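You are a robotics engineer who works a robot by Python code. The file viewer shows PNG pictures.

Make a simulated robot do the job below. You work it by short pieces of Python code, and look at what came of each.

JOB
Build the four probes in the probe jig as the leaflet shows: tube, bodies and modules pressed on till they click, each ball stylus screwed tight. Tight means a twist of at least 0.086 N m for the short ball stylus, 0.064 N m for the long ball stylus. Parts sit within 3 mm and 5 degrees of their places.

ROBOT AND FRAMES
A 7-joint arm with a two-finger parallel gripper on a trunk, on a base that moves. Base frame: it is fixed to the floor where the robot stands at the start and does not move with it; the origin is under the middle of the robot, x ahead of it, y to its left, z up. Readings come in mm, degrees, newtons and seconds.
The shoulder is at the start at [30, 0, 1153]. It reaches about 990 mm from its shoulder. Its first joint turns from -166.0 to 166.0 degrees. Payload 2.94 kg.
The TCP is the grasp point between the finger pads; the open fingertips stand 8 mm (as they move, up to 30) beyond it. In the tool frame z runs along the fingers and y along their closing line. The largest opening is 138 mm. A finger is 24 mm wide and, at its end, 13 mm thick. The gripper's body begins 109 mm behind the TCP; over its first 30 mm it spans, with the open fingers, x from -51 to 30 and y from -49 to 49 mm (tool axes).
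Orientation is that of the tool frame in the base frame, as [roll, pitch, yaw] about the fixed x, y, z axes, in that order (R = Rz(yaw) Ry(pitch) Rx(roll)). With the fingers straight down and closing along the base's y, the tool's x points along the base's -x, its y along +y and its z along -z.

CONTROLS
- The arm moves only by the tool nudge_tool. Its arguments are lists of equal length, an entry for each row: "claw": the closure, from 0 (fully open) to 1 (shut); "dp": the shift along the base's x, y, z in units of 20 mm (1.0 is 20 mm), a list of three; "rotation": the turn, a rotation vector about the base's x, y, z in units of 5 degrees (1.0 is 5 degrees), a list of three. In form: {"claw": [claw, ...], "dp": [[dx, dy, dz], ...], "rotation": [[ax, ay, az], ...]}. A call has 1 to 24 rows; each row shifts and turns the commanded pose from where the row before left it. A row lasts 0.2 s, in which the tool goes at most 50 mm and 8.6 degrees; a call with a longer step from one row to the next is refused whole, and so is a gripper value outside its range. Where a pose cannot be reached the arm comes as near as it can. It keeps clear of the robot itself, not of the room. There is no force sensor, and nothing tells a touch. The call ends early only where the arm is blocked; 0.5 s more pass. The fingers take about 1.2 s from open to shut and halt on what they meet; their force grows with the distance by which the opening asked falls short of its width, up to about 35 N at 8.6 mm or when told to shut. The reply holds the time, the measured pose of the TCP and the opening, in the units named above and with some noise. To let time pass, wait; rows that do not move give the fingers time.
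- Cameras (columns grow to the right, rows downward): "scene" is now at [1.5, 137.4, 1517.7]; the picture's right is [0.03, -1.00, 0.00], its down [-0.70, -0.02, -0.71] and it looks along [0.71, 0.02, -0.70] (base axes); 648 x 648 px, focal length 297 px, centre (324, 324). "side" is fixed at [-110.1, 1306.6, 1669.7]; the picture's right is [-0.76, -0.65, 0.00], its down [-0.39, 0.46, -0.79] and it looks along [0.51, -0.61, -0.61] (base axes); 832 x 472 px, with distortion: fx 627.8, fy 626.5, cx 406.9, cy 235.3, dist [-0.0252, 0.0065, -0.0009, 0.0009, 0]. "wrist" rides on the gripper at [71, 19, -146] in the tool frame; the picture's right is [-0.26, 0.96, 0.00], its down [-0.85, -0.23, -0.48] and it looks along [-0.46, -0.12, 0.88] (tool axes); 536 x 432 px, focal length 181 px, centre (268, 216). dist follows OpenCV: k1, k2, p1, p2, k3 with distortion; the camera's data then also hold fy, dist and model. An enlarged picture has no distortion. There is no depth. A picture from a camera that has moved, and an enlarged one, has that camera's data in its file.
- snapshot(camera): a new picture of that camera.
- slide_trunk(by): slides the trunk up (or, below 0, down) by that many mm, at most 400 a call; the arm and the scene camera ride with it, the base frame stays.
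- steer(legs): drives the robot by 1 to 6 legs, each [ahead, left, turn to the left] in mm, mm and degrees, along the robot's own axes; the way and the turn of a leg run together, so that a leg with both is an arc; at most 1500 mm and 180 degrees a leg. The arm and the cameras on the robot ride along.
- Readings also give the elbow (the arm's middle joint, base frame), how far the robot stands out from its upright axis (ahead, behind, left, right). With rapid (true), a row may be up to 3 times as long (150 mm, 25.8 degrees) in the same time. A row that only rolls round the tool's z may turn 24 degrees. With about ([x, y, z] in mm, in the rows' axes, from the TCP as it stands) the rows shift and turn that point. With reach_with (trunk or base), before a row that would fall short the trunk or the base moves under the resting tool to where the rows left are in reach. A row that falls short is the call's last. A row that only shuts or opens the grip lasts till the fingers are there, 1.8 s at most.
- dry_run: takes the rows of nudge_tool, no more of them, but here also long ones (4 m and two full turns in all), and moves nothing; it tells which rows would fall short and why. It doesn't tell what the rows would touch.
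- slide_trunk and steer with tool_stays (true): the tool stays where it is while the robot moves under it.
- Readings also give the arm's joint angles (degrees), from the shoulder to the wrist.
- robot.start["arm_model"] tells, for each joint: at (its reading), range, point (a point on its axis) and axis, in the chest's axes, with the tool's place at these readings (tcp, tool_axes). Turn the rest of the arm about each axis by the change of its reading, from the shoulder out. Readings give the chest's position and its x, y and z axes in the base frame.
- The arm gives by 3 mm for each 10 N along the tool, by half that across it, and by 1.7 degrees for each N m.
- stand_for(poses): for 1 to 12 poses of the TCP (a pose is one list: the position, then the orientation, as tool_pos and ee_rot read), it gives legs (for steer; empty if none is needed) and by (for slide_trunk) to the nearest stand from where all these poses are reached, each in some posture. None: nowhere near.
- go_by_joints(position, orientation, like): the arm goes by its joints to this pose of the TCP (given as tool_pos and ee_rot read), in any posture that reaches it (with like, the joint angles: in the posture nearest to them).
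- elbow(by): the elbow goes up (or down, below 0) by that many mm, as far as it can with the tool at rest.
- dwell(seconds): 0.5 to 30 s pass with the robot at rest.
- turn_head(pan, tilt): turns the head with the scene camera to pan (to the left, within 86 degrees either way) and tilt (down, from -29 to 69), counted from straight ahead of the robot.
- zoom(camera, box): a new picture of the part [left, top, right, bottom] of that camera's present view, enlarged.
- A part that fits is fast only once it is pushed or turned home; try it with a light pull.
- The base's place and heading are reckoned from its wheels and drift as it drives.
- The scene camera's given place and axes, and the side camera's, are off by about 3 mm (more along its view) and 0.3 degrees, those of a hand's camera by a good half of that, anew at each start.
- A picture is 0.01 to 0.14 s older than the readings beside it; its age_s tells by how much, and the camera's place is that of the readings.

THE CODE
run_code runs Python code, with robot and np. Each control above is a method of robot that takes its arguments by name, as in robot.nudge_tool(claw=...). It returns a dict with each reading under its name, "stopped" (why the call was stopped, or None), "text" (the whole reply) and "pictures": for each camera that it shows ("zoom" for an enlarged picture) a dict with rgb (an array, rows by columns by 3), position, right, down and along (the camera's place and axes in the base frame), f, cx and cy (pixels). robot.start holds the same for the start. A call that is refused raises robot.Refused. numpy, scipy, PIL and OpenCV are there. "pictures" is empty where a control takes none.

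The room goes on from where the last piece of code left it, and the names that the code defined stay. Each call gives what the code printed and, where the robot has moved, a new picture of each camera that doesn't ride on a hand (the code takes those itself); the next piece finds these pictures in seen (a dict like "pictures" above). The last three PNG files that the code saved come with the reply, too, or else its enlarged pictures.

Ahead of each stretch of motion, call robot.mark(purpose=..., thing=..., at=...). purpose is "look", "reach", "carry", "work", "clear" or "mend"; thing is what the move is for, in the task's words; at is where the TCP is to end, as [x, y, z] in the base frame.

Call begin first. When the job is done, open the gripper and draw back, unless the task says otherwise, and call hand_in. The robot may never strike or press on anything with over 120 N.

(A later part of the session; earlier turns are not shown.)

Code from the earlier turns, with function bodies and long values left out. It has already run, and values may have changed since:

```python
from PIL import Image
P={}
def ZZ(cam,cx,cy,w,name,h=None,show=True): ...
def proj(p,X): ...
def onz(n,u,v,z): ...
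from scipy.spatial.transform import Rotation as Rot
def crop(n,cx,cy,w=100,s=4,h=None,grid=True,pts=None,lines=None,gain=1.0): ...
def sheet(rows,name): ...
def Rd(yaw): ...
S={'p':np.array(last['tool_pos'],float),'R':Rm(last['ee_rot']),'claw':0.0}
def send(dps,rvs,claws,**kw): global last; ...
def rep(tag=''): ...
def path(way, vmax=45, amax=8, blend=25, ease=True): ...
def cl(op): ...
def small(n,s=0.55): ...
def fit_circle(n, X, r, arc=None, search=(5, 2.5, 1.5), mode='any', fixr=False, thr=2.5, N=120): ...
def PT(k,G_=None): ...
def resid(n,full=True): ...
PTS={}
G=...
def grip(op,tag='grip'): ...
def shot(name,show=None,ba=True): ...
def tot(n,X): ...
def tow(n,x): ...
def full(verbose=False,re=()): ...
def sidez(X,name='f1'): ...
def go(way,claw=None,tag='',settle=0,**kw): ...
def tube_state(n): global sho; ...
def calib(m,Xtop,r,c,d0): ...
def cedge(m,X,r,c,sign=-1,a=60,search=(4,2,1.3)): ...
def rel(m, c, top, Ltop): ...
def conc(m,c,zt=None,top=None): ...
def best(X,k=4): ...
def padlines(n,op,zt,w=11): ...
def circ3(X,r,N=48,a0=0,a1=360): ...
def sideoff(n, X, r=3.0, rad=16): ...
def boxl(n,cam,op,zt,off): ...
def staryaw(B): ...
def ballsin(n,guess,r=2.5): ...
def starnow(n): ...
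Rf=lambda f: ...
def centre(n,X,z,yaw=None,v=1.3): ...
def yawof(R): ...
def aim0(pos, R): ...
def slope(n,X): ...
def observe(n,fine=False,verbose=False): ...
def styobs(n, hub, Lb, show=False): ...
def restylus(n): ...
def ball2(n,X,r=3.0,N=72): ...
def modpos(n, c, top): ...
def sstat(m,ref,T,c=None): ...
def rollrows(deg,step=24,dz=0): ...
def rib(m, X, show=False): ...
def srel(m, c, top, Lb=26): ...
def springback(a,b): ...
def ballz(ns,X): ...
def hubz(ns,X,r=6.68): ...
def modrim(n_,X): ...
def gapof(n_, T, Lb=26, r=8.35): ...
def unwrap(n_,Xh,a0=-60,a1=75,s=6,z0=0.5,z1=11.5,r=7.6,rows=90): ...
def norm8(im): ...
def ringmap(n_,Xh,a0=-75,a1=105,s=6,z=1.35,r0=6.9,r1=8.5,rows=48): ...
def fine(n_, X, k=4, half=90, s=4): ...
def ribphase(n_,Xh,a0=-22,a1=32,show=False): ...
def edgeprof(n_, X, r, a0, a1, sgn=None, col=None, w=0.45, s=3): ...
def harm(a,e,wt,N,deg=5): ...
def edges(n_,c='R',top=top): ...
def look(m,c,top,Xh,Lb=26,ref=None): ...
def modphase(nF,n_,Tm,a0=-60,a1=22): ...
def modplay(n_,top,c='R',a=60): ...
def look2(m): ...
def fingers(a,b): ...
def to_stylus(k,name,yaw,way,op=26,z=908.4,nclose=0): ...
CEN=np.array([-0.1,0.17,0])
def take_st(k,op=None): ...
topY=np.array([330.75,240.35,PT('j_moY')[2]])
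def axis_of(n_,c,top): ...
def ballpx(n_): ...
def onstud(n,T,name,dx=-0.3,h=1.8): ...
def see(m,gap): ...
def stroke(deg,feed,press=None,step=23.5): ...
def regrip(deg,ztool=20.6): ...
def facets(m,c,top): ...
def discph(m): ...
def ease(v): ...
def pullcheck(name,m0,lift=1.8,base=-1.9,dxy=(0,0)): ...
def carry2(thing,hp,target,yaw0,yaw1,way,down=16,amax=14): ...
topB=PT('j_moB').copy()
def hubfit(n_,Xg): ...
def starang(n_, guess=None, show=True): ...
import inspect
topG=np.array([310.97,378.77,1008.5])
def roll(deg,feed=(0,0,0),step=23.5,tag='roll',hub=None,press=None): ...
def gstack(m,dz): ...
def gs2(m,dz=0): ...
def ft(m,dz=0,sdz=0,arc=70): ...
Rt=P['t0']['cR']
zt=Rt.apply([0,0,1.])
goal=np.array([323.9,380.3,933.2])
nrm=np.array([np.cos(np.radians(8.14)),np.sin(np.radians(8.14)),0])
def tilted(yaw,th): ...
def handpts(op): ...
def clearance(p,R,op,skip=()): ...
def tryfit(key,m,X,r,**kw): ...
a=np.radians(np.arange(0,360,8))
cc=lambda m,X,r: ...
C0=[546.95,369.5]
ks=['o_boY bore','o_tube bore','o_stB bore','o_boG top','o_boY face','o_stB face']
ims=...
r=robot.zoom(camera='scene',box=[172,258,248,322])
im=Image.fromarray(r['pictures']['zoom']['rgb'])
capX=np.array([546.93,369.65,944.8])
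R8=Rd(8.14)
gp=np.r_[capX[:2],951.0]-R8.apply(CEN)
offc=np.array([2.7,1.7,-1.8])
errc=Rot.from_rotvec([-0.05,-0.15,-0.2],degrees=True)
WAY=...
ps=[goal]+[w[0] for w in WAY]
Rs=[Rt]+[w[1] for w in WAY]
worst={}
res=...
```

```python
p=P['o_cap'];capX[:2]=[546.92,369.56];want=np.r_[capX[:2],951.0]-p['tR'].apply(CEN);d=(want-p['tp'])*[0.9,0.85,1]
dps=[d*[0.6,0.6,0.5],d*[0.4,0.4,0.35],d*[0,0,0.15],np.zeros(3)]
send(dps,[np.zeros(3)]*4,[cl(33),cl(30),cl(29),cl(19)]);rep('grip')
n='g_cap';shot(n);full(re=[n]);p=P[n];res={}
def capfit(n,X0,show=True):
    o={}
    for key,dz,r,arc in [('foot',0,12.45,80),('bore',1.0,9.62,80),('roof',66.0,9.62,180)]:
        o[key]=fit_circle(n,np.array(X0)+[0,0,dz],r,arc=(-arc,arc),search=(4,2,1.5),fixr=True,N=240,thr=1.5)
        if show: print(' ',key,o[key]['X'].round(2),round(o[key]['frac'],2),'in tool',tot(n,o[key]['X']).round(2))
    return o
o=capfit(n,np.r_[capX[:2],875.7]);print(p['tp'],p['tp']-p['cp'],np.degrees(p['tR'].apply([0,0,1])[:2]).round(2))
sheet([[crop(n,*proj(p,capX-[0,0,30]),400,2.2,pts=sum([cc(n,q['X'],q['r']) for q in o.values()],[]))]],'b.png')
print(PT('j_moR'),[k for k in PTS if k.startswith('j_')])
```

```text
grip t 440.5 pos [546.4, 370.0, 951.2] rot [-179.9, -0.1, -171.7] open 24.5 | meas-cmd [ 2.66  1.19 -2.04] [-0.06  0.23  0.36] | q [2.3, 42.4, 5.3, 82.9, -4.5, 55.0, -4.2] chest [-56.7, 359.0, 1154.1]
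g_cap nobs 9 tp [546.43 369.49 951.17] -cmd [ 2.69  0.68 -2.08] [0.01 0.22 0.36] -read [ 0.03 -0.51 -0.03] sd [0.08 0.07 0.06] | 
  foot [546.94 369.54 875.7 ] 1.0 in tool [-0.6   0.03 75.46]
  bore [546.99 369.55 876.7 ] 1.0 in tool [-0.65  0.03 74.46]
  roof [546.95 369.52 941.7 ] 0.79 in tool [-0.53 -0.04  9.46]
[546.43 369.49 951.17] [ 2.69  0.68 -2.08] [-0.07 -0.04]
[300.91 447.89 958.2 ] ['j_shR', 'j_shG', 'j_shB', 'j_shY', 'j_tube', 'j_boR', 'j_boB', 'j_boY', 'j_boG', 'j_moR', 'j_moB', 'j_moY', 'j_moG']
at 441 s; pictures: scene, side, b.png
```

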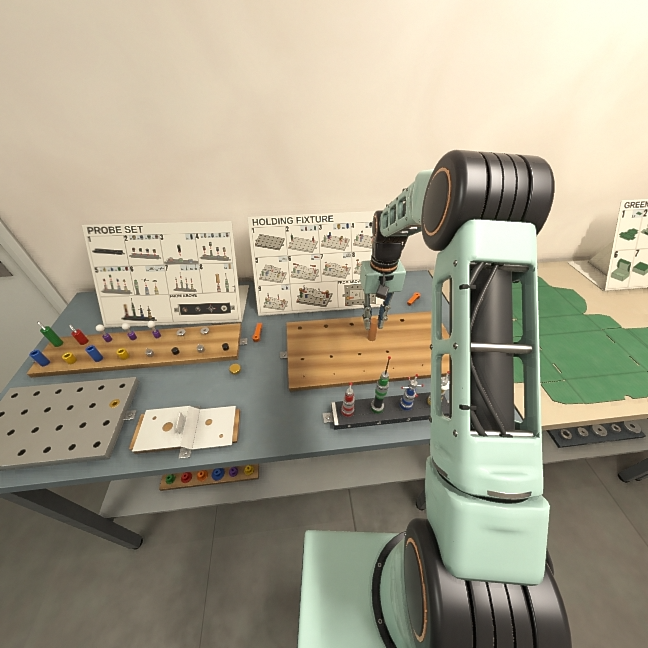

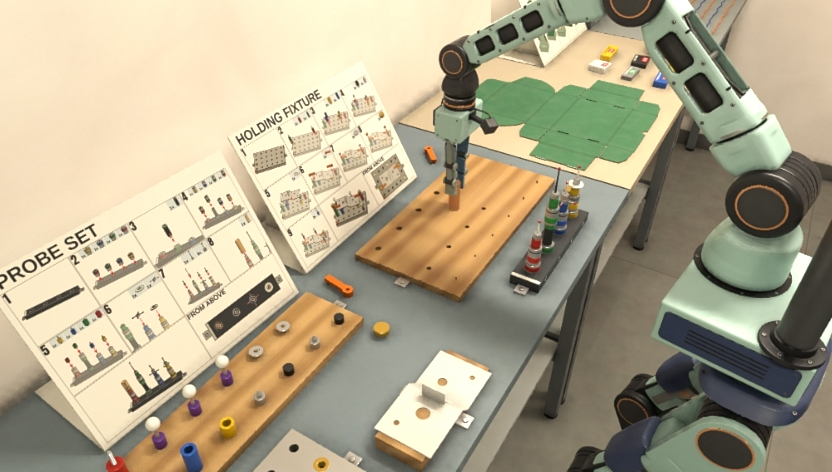

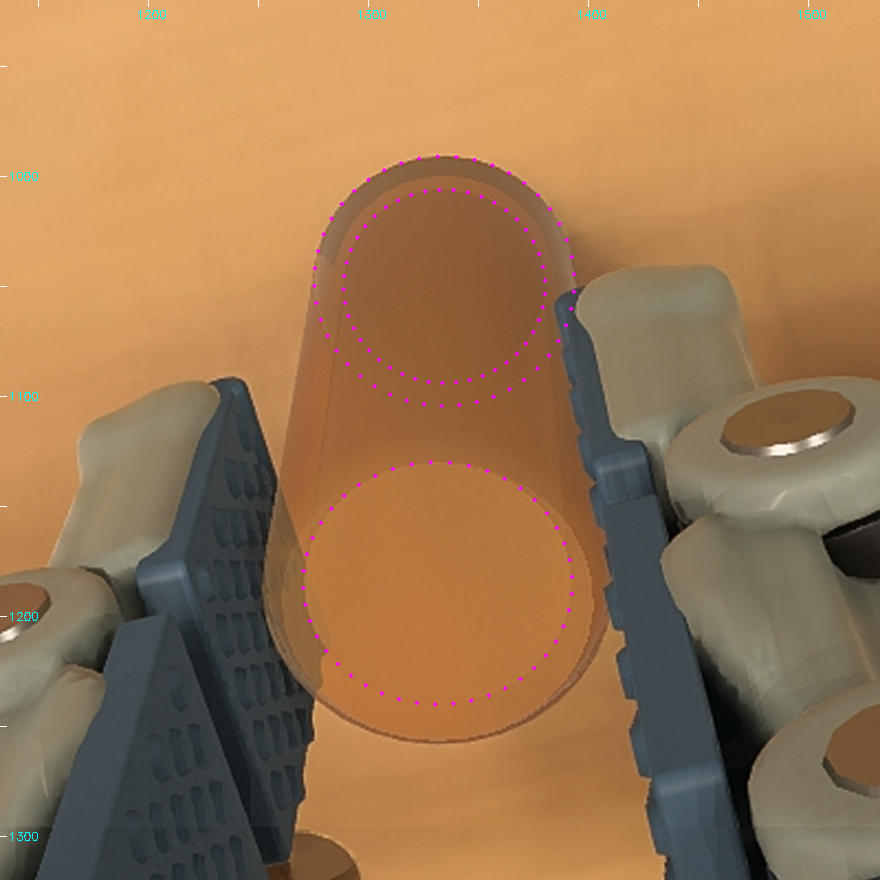

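```python
mouth=np.array([-0.6,0.03,75.46]);TR=np.array([300.9,447.9,938.95]);offr=np.array([3.2,1.5,-1.8]);Rr=Rot.from_rotvec([0.05,0.0,-0.2],degrees=True)*R8
tp=lambda z:np.r_[TR[:2],z]-R8.apply(mouth);p0=P['g_cap']['tp']
WAY=[(p0+[0,0,14],None,8),(p0+[-10,6,50],None,25),(np.array([450,425,1065.]),Rr,42),(np.array([355,452,1096.]),Rr,40),(tp(1021)+[10,1,0],Rr,26),(tp(1012),Rr,14),(tp(990),Rr,14),(tp(976),Rr,7)]
ps=[p0]+[w[0] for w in WAY];worst={}
for i in range(1,len(ps)-1):
    for f_ in (0.2,0.4,0.6,0.8,1):
        for k,v in clearance(ps[i]+f_*(ps[i+1]-ps[i]),R8,25).items(): worst[k]=round(min(worst.get(k,999),float(v)),1)
print(worst)
robot.mark(purpose='carry',thing='orange cap',at=tp(TR[2]).round(1).tolist())
of=[P['g_cap']['tp']-P['g_cap']['cp']]*2+[offr]*6
go([(w[0]-o_,w[1],w[2]) for w,o_ in zip(WAY,of)],tag='carry')
n='h_cap';shot(n);resid(n);p=P[n];print('mouth at',tow(n,mouth).round(2),'defl',(p['tp']-p['cp']).round(2),'axis',np.degrees(p['tR'].apply([0,0,1])[:2]).round(2))
o=capfit(n,tow(n,mouth));topR=np.r_[TR[:2],958.35];axis_of(n,'R',topR)
Image.fromarray(small(n,0.5)).save('a.png')
sheet([[crop(n,*proj(p,tow(n,mouth)),400,2.2,pts=sum([cc(n,q['X'],q['r']) for q in o.values()],[]))]],'b.png')
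```

```text
{'green': 29.3, 'blue': 105.6, 'star': 107.2, 'red': 25.2, 'cap': 1.4, 'board': 61.4}
carry t 444.5 pos [299.6, 448.3, 1050.0] rot [179.6, 0.0, -171.6] open 24.5 | meas-cmd [ 2.49  2.01 -3.26] [0.35 0.06 0.46] | q [-18.0, 1.3, -3.2, 126.7, 0.6, 52.1, 6.0] chest [-56.5, 358.6, 1152.6]
h_cap nobs 13 tp [ 300.63  447.39 1050.55] -cmd [ 3.52  1.1  -2.71] [0.38 0.12 0.34] -read [ 1.03 -0.91  0.55] sd [0.13 0.12 0.22] | 
h_cap nobs 13 tp [ 300.63  447.39 1050.55] -cmd [ 3.52  1.1  -2.71] [0.38 0.12 0.34] -read [ 1.03 -0.91  0.55] sd [0.13 0.12 0.22] | bF(0.1,-0.2) bR(-0.0,0.0) bB(0.4,0.4) bLf(0.2,0.3) jF(0.8,0.0) jB(0.6,0.5) jR(-0.5,-0.8) sF(-0.2,-0.1) sB(0.2,-0.2) w1(-0.0,-0.0) w2(-0.1,-0.0) ho_moG(-0.1,-0.0) ho_moY(0.2,0.2)
mouth at [301.06 448.07 975.09] defl [ 3.52  1.1  -2.71] axis [-0.12  0.43]
  foot [301.01 448.07 975.09] 0.96 in tool [-0.55  0.03 75.46]
  bore [301.14 448.04 976.09] 0.92 in tool [-0.67 -0.01 74.46]
  roof [ 301.09  447.52 1041.09] 0.97 in tool [-0.48 -0.01  9.46]
h_cap body top [-0.21 -0.16] 0.95 band [ 0.01 -0.19] 1.0 shank [ 0.13 -0.2 ] 1.0
at 445 s; pictures: scene, side, a.png, b.png
```

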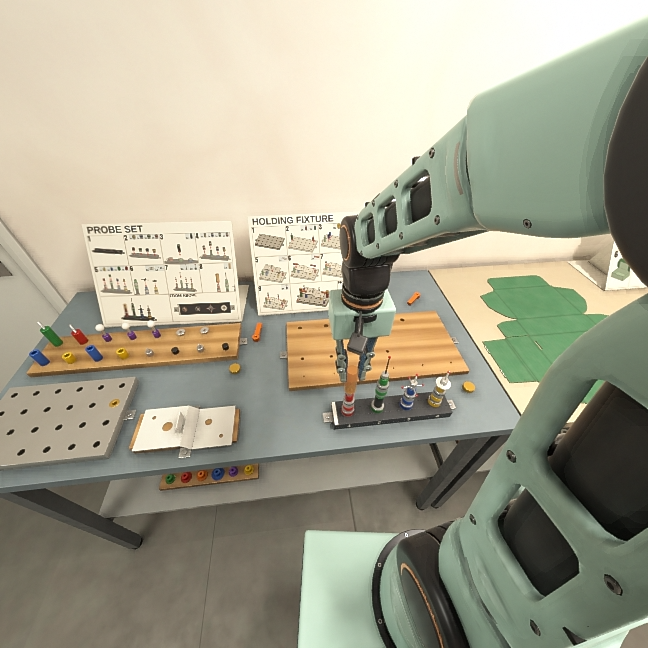

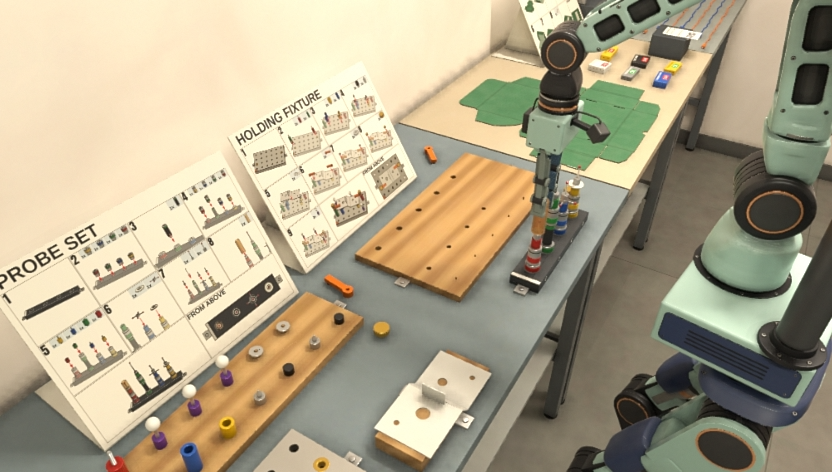

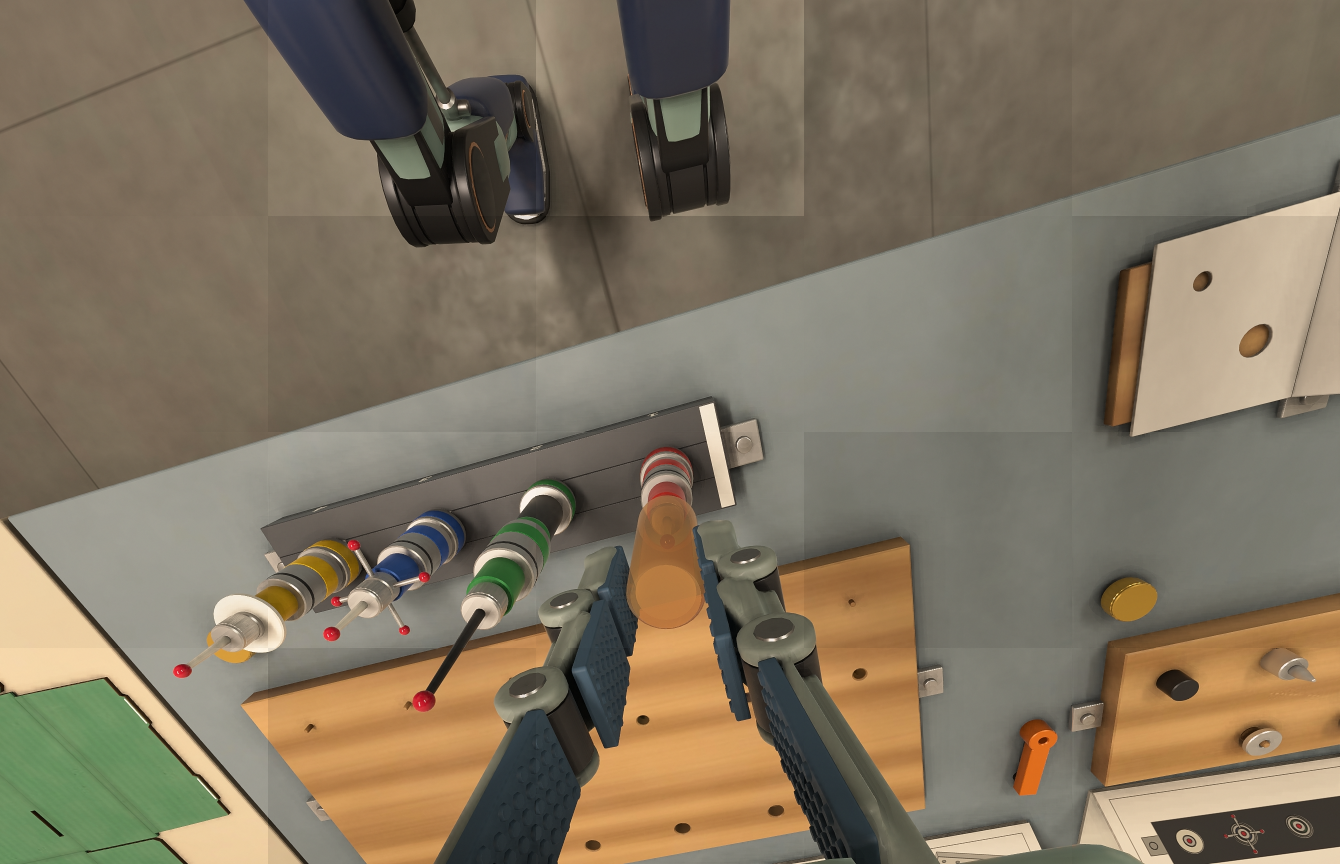

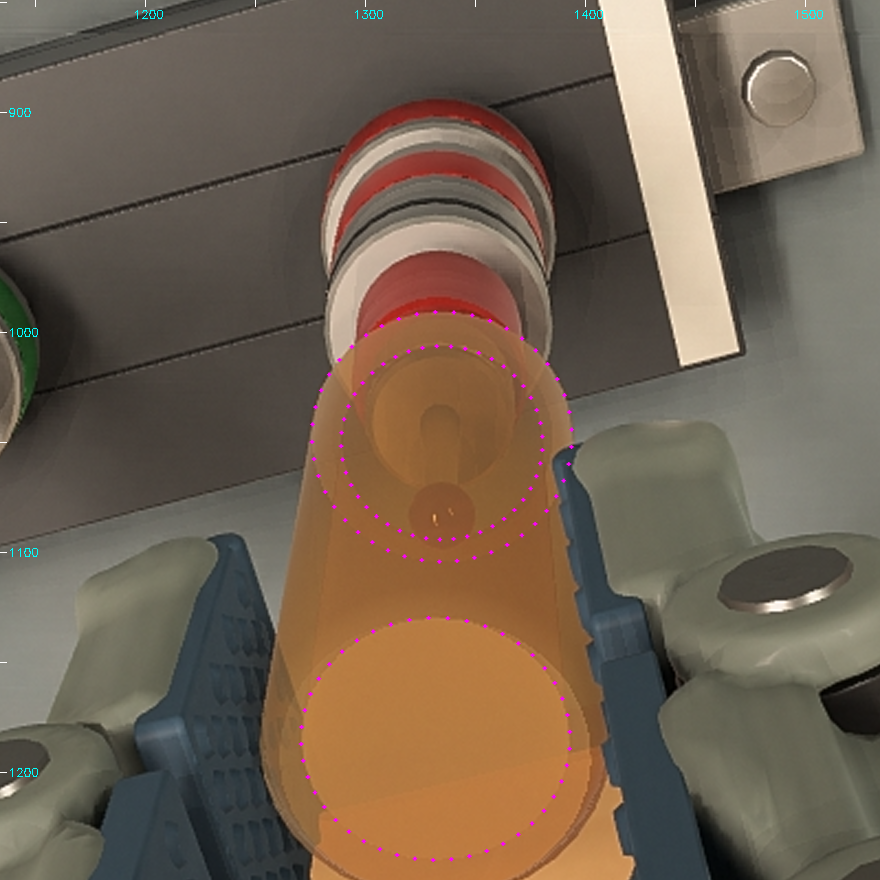

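```python
p=P['h_cap'];TR[:2]=[300.72,447.75]
zt_=p['tR'].apply([0,0,1.]);dR=Rot.from_rotvec(0.85*np.cross(zt_,[0,0,-1]));Rn=dR*p['tR']
d=np.r_[TR[:2],961.6]-Rn.apply(mouth)-p['tp'];print(d)
go([(S['p']+d*[1,1,0.6],dR*S['R'],5),(S['p']+d,dR*S['R'],4)],tag='lower')
n='h2_cap';shot(n);p=P[n];print('mouth at',(tow(n,mouth)-TR).round(2),'defl',(p['tp']-p['cp']).round(2),'axis',np.degrees(p['tR'].apply([0,0,1])[:2]).round(2))
o=capfit(n,tow(n,mouth));axis_of(n,'R',np.r_[TR[:2],958.35])
sheet([[crop(n,*proj(p,tow(n,mouth)),240,3.5,pts=sum([cc(n,q['X'],q['r']) for q in o.values()],[]))]],'b.png')
```

```text
[ -0.48   0.16 -13.49]
lower t 445.6 pos [298.6, 447.4, 1037.6] rot [-179.8, 0.0, -171.6] open 24.5 | meas-cmd [ 1.97  0.96 -2.17] [0.12 0.08 0.46] | q [-18.3, 2.5, -2.9, 127.9, 0.1, 49.7, 6.9] chest [-56.5, 358.6, 1152.6]
h2_cap nobs 13 tp [ 299.47  447.96 1037.48] -cmd [ 2.84  1.52 -2.29] [0.26 0.25 0.35] -read [ 0.87  0.56 -0.12] sd [0.12 0.11 0.21] | 
mouth at [-0.85  0.26 23.07] defl [ 2.84  1.52 -2.29] axis [-0.14 -0.05]
  foot [299.82 448.03 962.02] 0.95 in tool [-0.55  0.05 75.46]
  bore [299.94 448.02 963.02] 0.92 in tool [-0.67  0.03 74.46]
  roof [ 299.92  448.01 1028.02] 0.99 in tool [-0.47 -0.01  9.46]
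h2_cap body top [ 0.03 -0.06] 0.98 band [ 0.2  -0.07] 1.0 shank [ 0.28 -0.07] 1.0
at 446 s; pictures: scene, side, b.png
```

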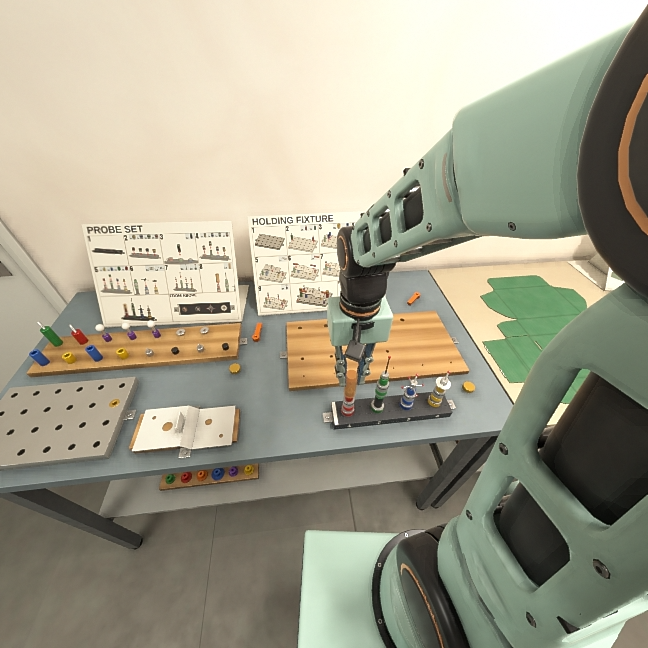

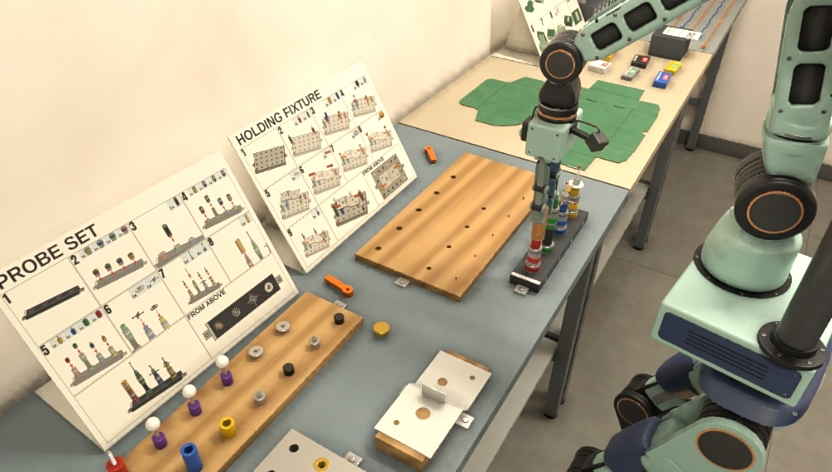

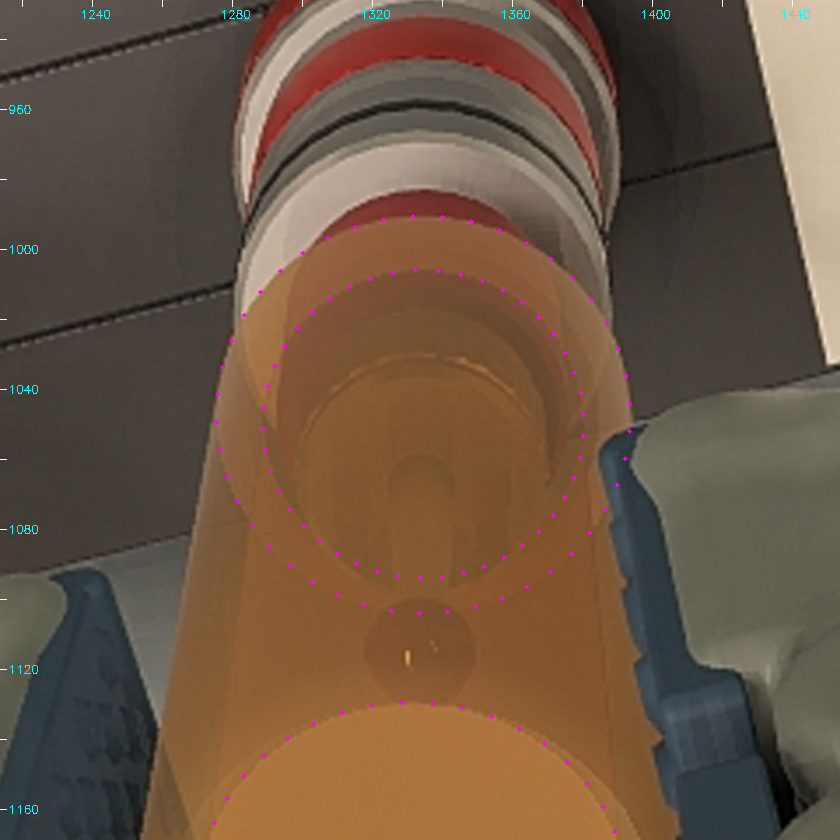

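```python
p0=S['p'].copy();e=np.array([0.7,-0.25,0])
go([(p0+e+[0,0,-2],None,2),(p0+e+[0,0,-6],None,2.5),(p0+e+[0,0,-19],None,5),(p0+e+[0,0,-23.9],None,1.8)],tag='cap on')
n='p_cap';shot(n);p=P[n];print('mouth at',(tow(n,mouth)-TR).round(2),'defl',(p['tp']-p['cp']).round(2),'axis',np.degrees(p['tR'].apply([0,0,1])[:2]).round(2))
o=capfit(n,tow(n,mouth))
sidez(np.r_[TR[:2],945],'f1')
sheet([[crop(n,*proj(p,tow(n,mouth)),240,3,pts=sum([cc(n,q['X'],q['r']) for q in o.values()],[])),crop('f1',*proj(P['f1'],TR),240,3)]],'b.png')
```

```text
cap on t 447.5 pos [301.2, 448.2, 1015.6] rot [-179.8, -0.1, -171.6] open 24.5 | meas-cmd [ 3.87  2.01 -0.27] [0.1  0.18 0.46] | q [-18.1, 5.2, -2.9, 129.4, 0.3, 45.6, 6.5] chest [-56.6, 358.6, 1152.6]
p_cap nobs 12 tp [ 300.83  447.24 1014.32] -cmd [ 3.5   1.04 -1.55] [0.25 0.27 0.35] -read [-0.37 -0.96 -1.28] sd [0.11 0.1  0.2 ] | 
mouth at [ 0.48 -0.49 -0.09] defl [ 3.5   1.04 -1.55] axis [-0.17 -0.07]
  foot [301.19 447.2  938.86] 0.88 in tool [-0.58 -0.03 75.46]
  bore [301.27 447.27 939.86] 0.89 in tool [-0.67  0.02 74.46]
  roof [ 301.25  447.29 1004.86] 0.98 in tool [-0.45 -0.    9.46]
at 448 s; pictures: scene, side, f1.png, b.png
```

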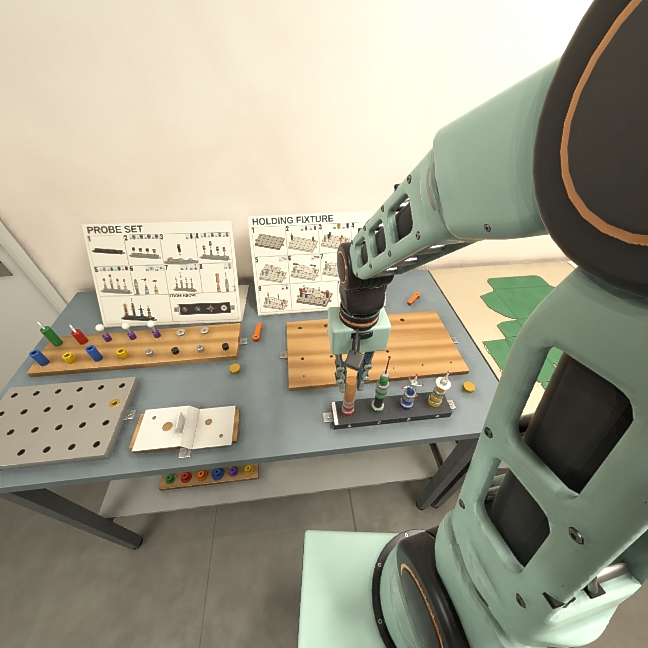

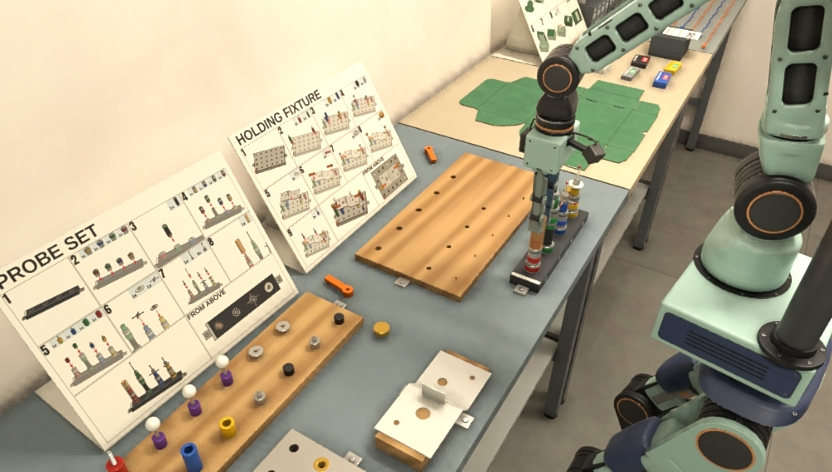

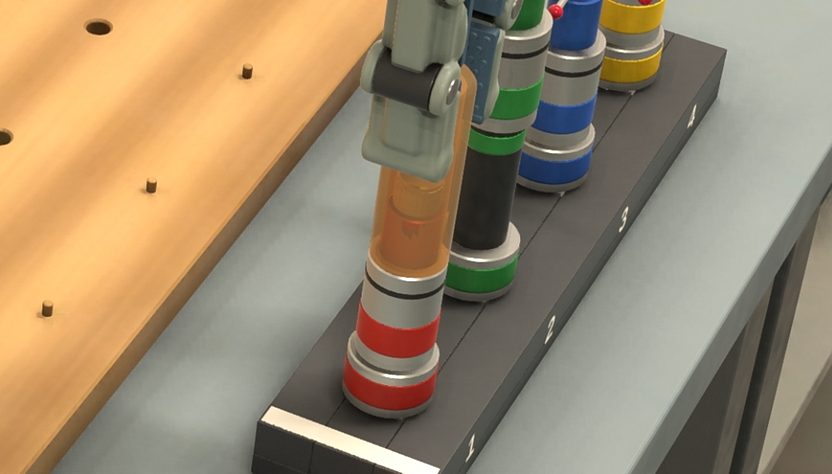

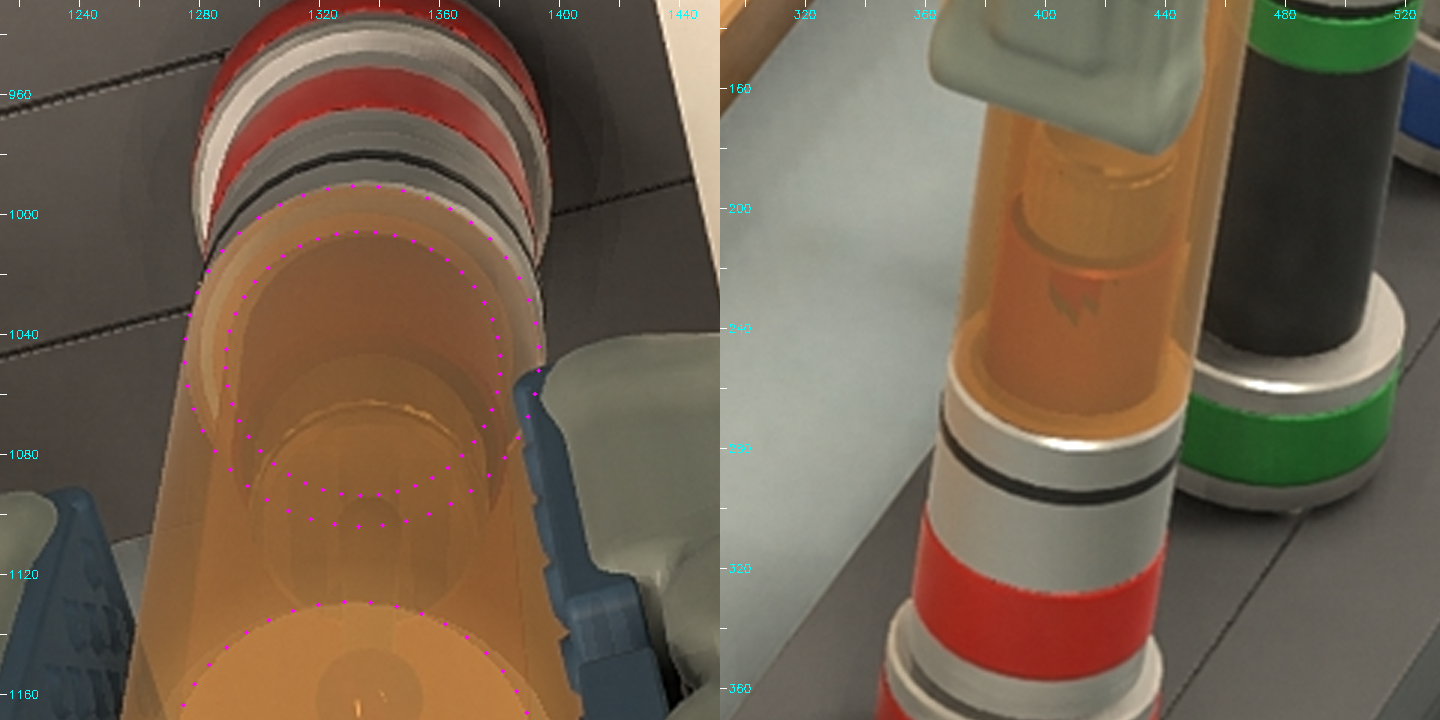

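```python
robot.mark(purpose='work',thing='seat the orange cap on the red probe',at=[300.4,447.7,1014.3])
go([(S['p']+[-0.6,0.5,-1.6],None,1.0)],tag='seat')
n='p2_cap';shot(n);p=P[n];print('mouth at',(tow(n,mouth)-TR).round(2),'defl',(p['tp']-p['cp']).round(2),'axis',np.degrees(p['tR'].apply([0,0,1])[:2]).round(2))
o=capfit(n,tow(n,mouth));axis_of(n,'R',np.r_[TR[:2],958.35])
sidez(np.r_[TR[:2],945],'f1')
sheet([[crop(n,*proj(p,tow(n,mouth)),240,3),crop('f1',*proj(P['f1'],TR),240,3)]],'b.png')
```

```text
seat t 448.1 pos [301.1, 448.6, 1015.6] rot [-179.7, -0.1, -171.7] open 24.5 | meas-cmd [4.37 1.91 1.33] [0.   0.16 0.36] | q [-18.2, 5.3, -2.9, 129.4, 0.0, 45.5, 6.9] chest [-56.8, 358.5, 1152.7]
p2_cap nobs 12 tp [ 300.66  447.6  1014.37] -cmd [3.93 0.91 0.1 ] [0.11 0.21 0.33] -read [-0.44 -1.   -1.23] sd [0.12 0.1  0.2 ] | 
mouth at [ 0.39 -0.31 -0.04] defl [3.93 0.91 0.1 ] axis [-0.1  -0.21]
  foot [300.8  447.85 938.91] 0.81 in tool [-0.35  0.48 75.46]
  bore [301.17 447.45 939.91] 0.9 in tool [-0.66  0.03 74.46]
  roof [ 301.09  447.62 1004.91] 0.98 in tool [-0.45 -0.01  9.46]
p2_cap body top [-0.07  0.28] 0.71 band [0.24 0.09] 1.0 shank [0.3  0.02] 0.98
at 448 s; pictures: scene, side, f1.png, b.png
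```

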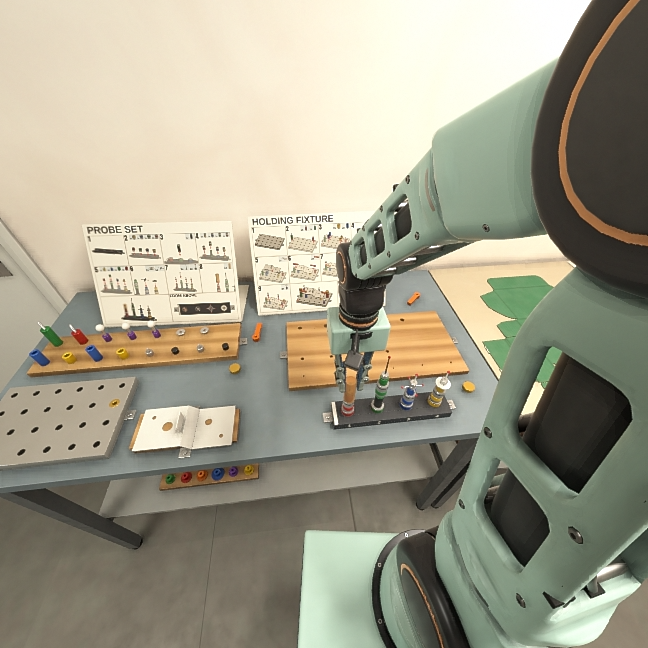

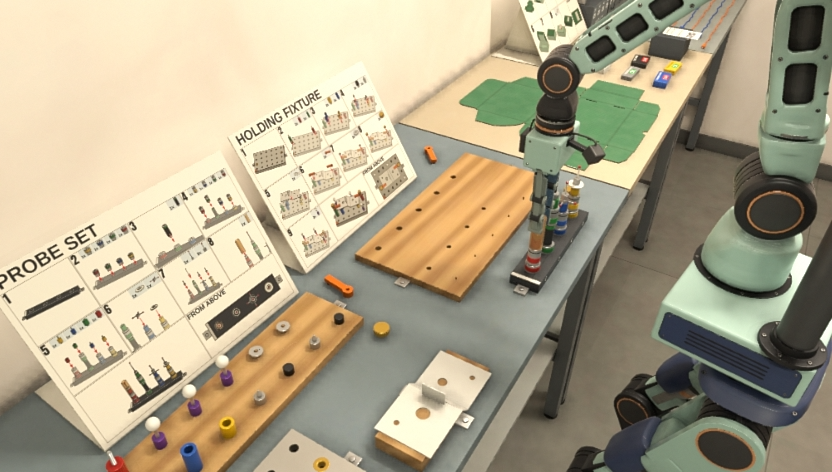

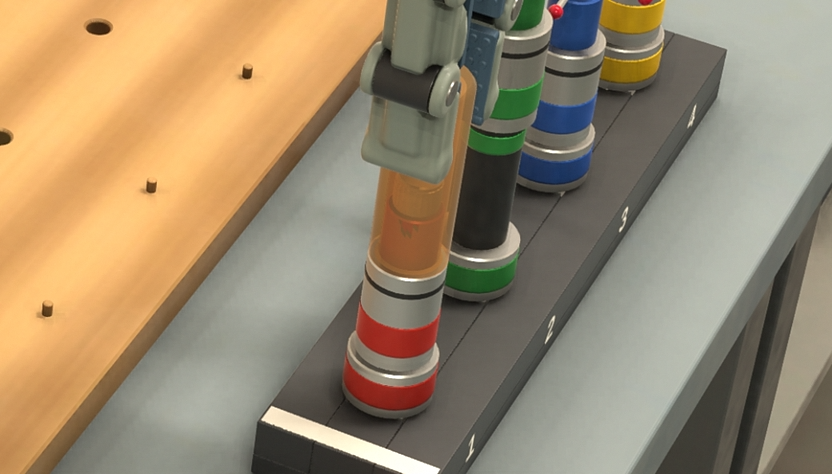

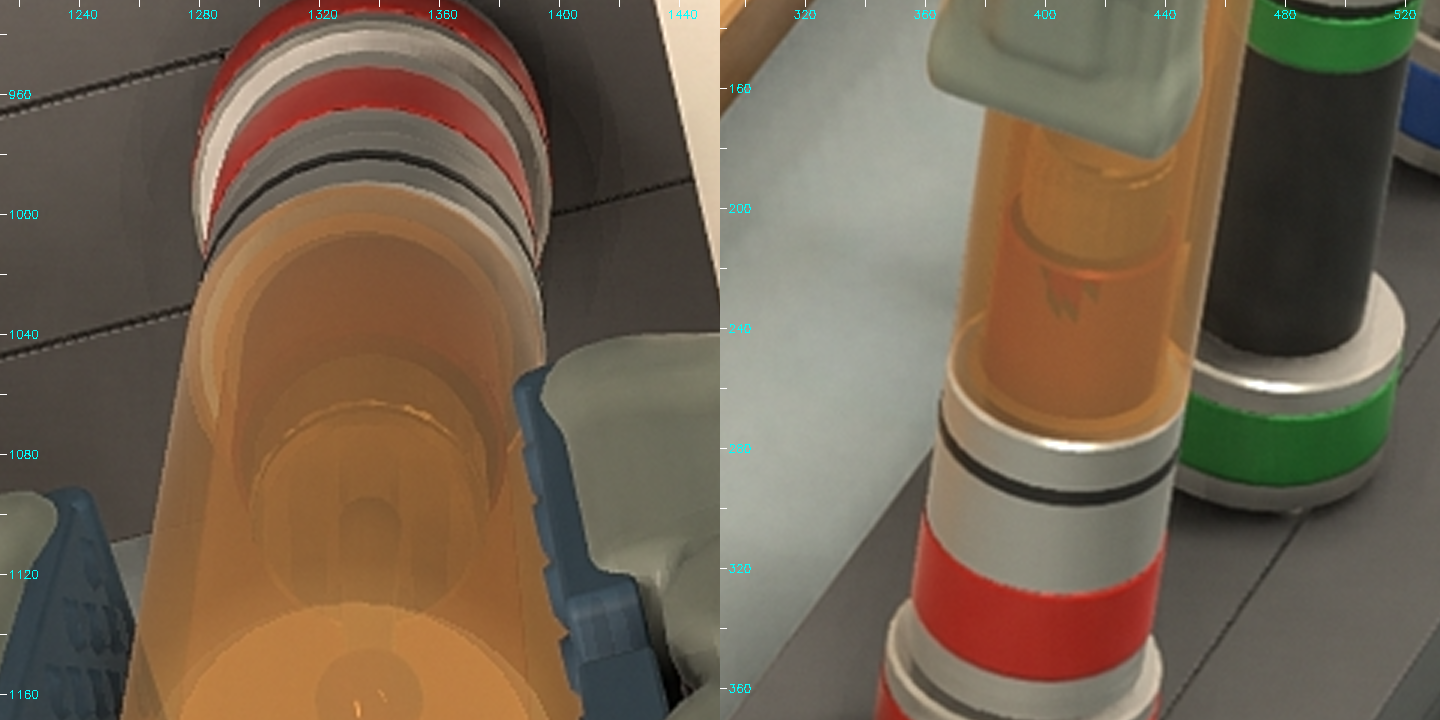

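```python
robot.mark(purpose='clear',thing='orange cap',at=[300,475,1160])
go([(S['p']+[0.2,-0.1,1.8],None,2)],tag='ease');grip(38,'open')
p0=S['p'].copy()
dps,rvs=path([(p0+[0,0,14],None,9),(p0+[0,0,34],None,18),(p0+[0,12,100],None,30),(p0+[0,28,146],None,24)])
zs=np.cumsum([d[2] for d in dps]);cs=[cl(38) if z<95 else 0.0 for z in zs]
send(dps+[np.zeros(3)],rvs+[np.zeros(3)],cs+[0.0]);rep('clear')
n='end';shot(n);resid(n);Image.fromarray(small(n,0.5)).save('a.png')
topR=np.r_[TR[:2],958.35]
for c,t in [('R',topR),('G',topG),('B',topB),('Y',topY)]:
    try: axis_of(n,c,t)
    except Exception as e: print(c,e)
try: starang(n)
except Exception as e: print(e)
try: ft(n);capfit(n,TR)
except Exception as e: print(e)
ZZ('side',556,222,200,'f1')
```

```text
ease t 448.5 pos [301.1, 448.6, 1015.6] rot [-179.8, -0.1, -171.7] open 24.5 | meas-cmd [ 4.17  2.01 -0.47] [0.1  0.18 0.36] | q [-18.2, 5.2, -2.9, 129.4, 0.1, 45.6, 6.9] chest [-56.6, 358.6, 1152.6]
open t 449.3 pos [301.2, 448.0, 1012.9] rot [-179.8, -0.2, -171.7] open 38.0 | meas-cmd [ 4.27  1.41 -3.17] [0.09 0.28 0.36] | q [-18.2, 5.3, -2.9, 129.5, 0.1, 45.4, 6.7] chest [-56.5, 358.6, 1152.6]
STOPPED stopped in row 8: the arm was blocked (arm near the robot's body); the commanded pose is now the measured one t: 451.3
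tool_pos: [298.2, 467.3, 1135.7]
ee_rot: [-179.9, 0.3, -172.1]
opening: 137.8
joint angles: [-19.3, -4.2, -0.8, 117.5, -0.3, 66.6, 10.6]
elbow: [-18.0, 361.7, 1516.1]
joints allow a turn about the tool's z of: [30.0, -180.0]
trunk travel left (down, up): [-373.0, 81.0]
robot x, y, heading: [-56.1, 361.0, -0.3]
stands out: [408.0, 283.0, 283.0, 283.0]
chest position: [-56.9, 358.7, 1152.6]
chest axes: [[1.0, -0.0028, 0.0004], [0.0028, 1.0, 0.0], [-0.0004, 0.0, 1.0]]
head pan, tilt: [1.7, 44.7]
stopped in row 8: the arm was blocked (arm near the robot's body); the commanded pose is now the measured one
clear t 451.3 pos [298.2, 467.3, 1135.7] rot [-179.9, 0.3, -172.1] open 137.8 | meas-cmd [  1.27  -7.29 -26.37] [ 0.26 -0.21 -0.04] | q [-19.3, -4.2, -0.8, 117.5, -0.3, 66.6, 10.6] chest [-56.9, 358.7, 1152.6]
end nobs 18 tp [ 299.62  465.77 1135.12] -cmd [  2.69  -8.83 -26.95] [ 0.18 -0.08 -0.01] -read [ 1.42 -1.53 -0.58] sd [0.18 0.19 0.25] | 
end nobs 18 tp [ 299.62  465.77 1135.12] -cmd [  2.69  -8.83 -26.95] [ 0.18 -0.08 -0.01] -read [ 1.42 -1.53 -0.58] sd [0.18 0.19 0.25] | bF(0.1,-0.1) bR(0.1,-0.1) bB(0.0,0.2) bLf(-0.2,0.1) jF(0.6,-0.0) jB(0.2,-1.3) jR(0.4,0.0) sF(-0.1,-0.2) sB(0.0,0.1) w1(-0.1,0.0) w2(-0.3,-0.1) ho_moR(-0.0,-0.2) ho_moG(0.0,-0.1) ho_moB(0.1,0.2) ho_moY(0.1,0.1) ho_boR(0.2,-0.1) ho_boG(-0.0,-0.1) ho_boY(0.1,-0.1)
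end body top [0.05 0.05] 0.89 band [ 0.22 -0.09] 1.0 shank [ 0.27 -0.05] 1.0
end body top [-0.37 -0.28] 0.99 band [-0.29 -0.26] 1.0 shank [-0.37 -0.32] 1.0
end body top [-0.3  -0.19] 0.94 band [-0.22 -0.  ] 1.0 shank [-0.32  0.07] 1.0
end body top [ 0.03 -0.26] 0.98 band [ 0.03 -0.22] 1.0 shank [-0.1   0.03] 1.0
no balls
end      foot [ 0.27 -0.1 ] 1.0 shank [-0.37 -0.32] 1.0
  foot [299.92 447.98 938.95] 0.89 in tool [  2.71 -17.11 196.21]
  bore [301.6  447.97 939.95] 0.83 in tool [  1.05 -17.36 195.22]
  roof [ 301.09  447.23 1004.95] 1.0 in tool [  1.47 -18.2  130.22]
at 451 s; pictures: scene, side, a.png, f1.png
```

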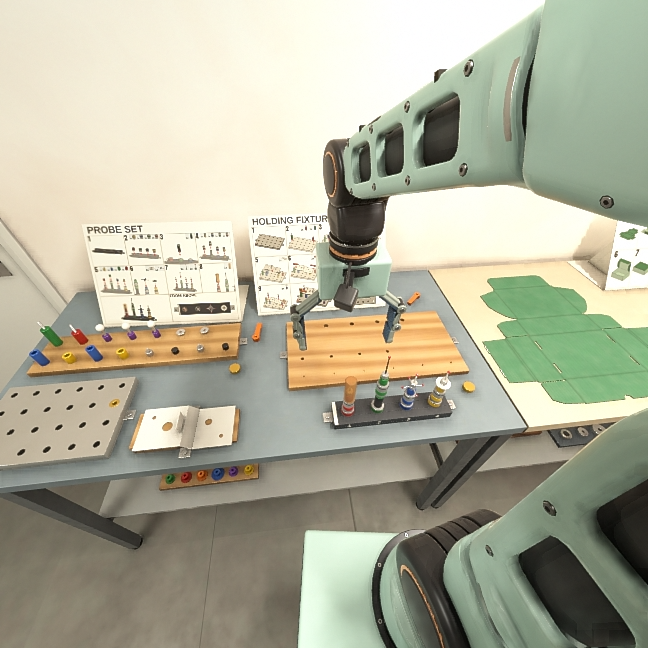

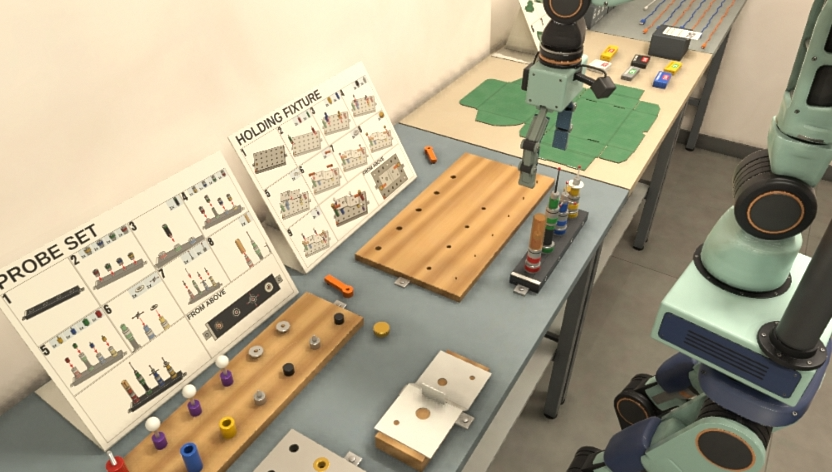

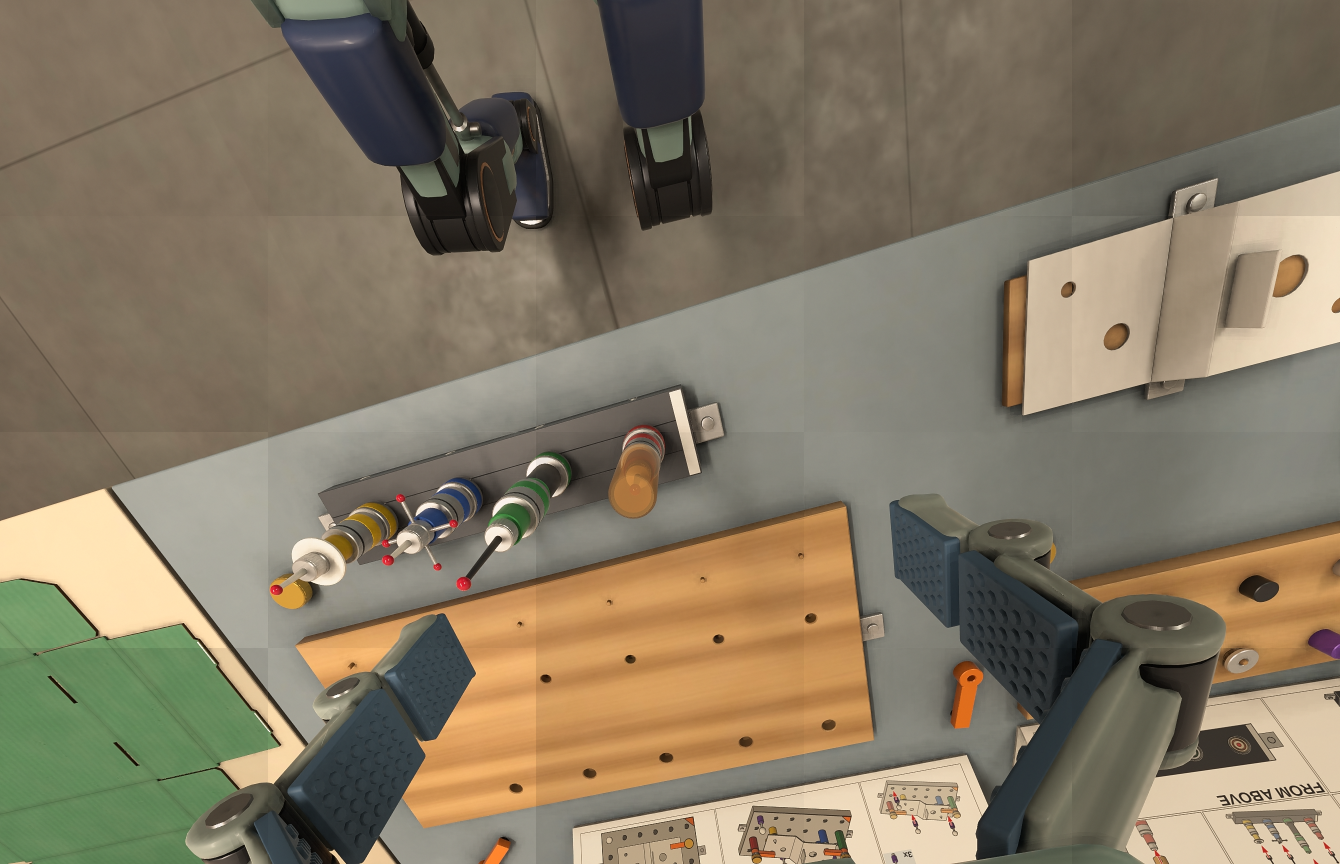

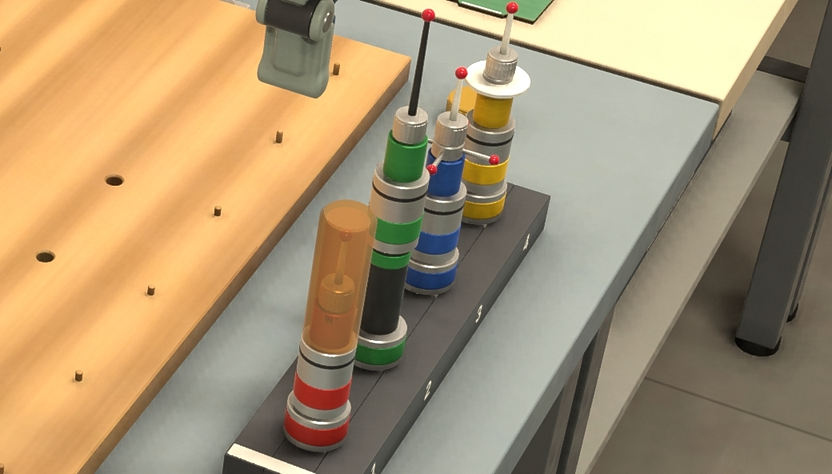

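```python
for m in ['a1','a11','a11o','h_cap','h2_cap','p_cap','p2_cap','end']:
    try: ft(m)
    except Exception as e: print(m,e)
for m in ['t11','h_cap','h2_cap','p_cap']:
    try: starang(m)
    except Exception as e: print(m,e)
n='end';C=np.r_[topB[:2],963.03];al=np.array([-nrm[1],nrm[0],0]);B=[]
for d in (nrm,al,-nrm,-al):
    o=ball2(n,C+23.05*d,2.4);X=onz(n,*o['uv'],C[2]);B.append(X);print('star ball',(X-C).round(2),round(o['frac'],2))
print('star against the jig',[round((np.degrees(np.arctan2(*(B[i]-B[i+2])[1::-1]))-G['jyaw']+45)%90-45,2) for i in (0,1)])
for nm,X in [('green ball',np.r_[topG[:2],1009.15+12+52.1]),('blue ball',np.r_[topB[:2],967.03+38]),('yellow ball',np.r_[topY[:2],967.55+38])]:
    o=ball2(n,X);print(nm,(onz(n,*o['uv'],X[2])-X).round(2),round(o['frac'],2))
r=robot.zoom(camera='scene',box=[325,345,460,440]);im=Image.fromarray(r['pictures']['zoom']['rgb']);im.resize((im.width*2,im.height*2),Image.LANCZOS).save('a.png')
sheet([[crop(n,*proj(P[n],np.array([316,345,960.])),900,1.4)]],'b.png')
```

```text
a1       foot [ 0.3  -0.25] 1.0 shank [-0.41  0.21] 1.0
a11      foot [ 0.29 -0.27] 1.0 shank [-0.38  0.23] 0.99
a11o     foot [ 0.29 -0.28] 1.0 shank [-0.37  0.23] 0.98
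h_cap    foot [ 0.19 -0.15] 0.99 shank [-0.37 -0.12] 1.0
h2_cap   foot [ 0.23 -0.2 ] 1.0 shank [-0.39 -0.18] 0.96
p_cap    foot [ 0.25 -0.21] 1.0 shank [-0.38 -0.12] 0.98
p2_cap   foot [ 0.25 -0.22] 1.0 shank [-0.41 -0.13] 1.0
end      foot [ 0.27 -0.1 ] 1.0 shank [-0.37 -0.32] 1.0
t11 star against the jig 0.98 [0.5 1.4 1.4 0.8] radii [23.08 22.88 23.15 22.87]
h_cap star against the jig 1.03 [0.5 1.5] radii [23.14 23.18]
h2_cap star against the jig 1.00 [1.  1.3] radii [23.09 22.98]
p_cap star against the jig 0.96 [0.8 1.1 1.3] radii [23.03 23.05 22.93]
star ball [22.71  3.56  0.  ] 0.81
star ball [-3.65 22.55  0.  ] 0.97
star ball [-22.75  -3.78   0.  ] 0.92
star ball [  3.58 -22.83   0.  ] 0.72
star against the jig [np.float64(1.04), np.float64(0.93)]
green ball [ 0.1  -0.32  0.  ] 0.99
blue ball [-0.05 -0.19  0.  ] 0.99
yellow ball [-0.3   0.33  0.  ] 0.99
at 451 s; pictures: a.png, b.png
```

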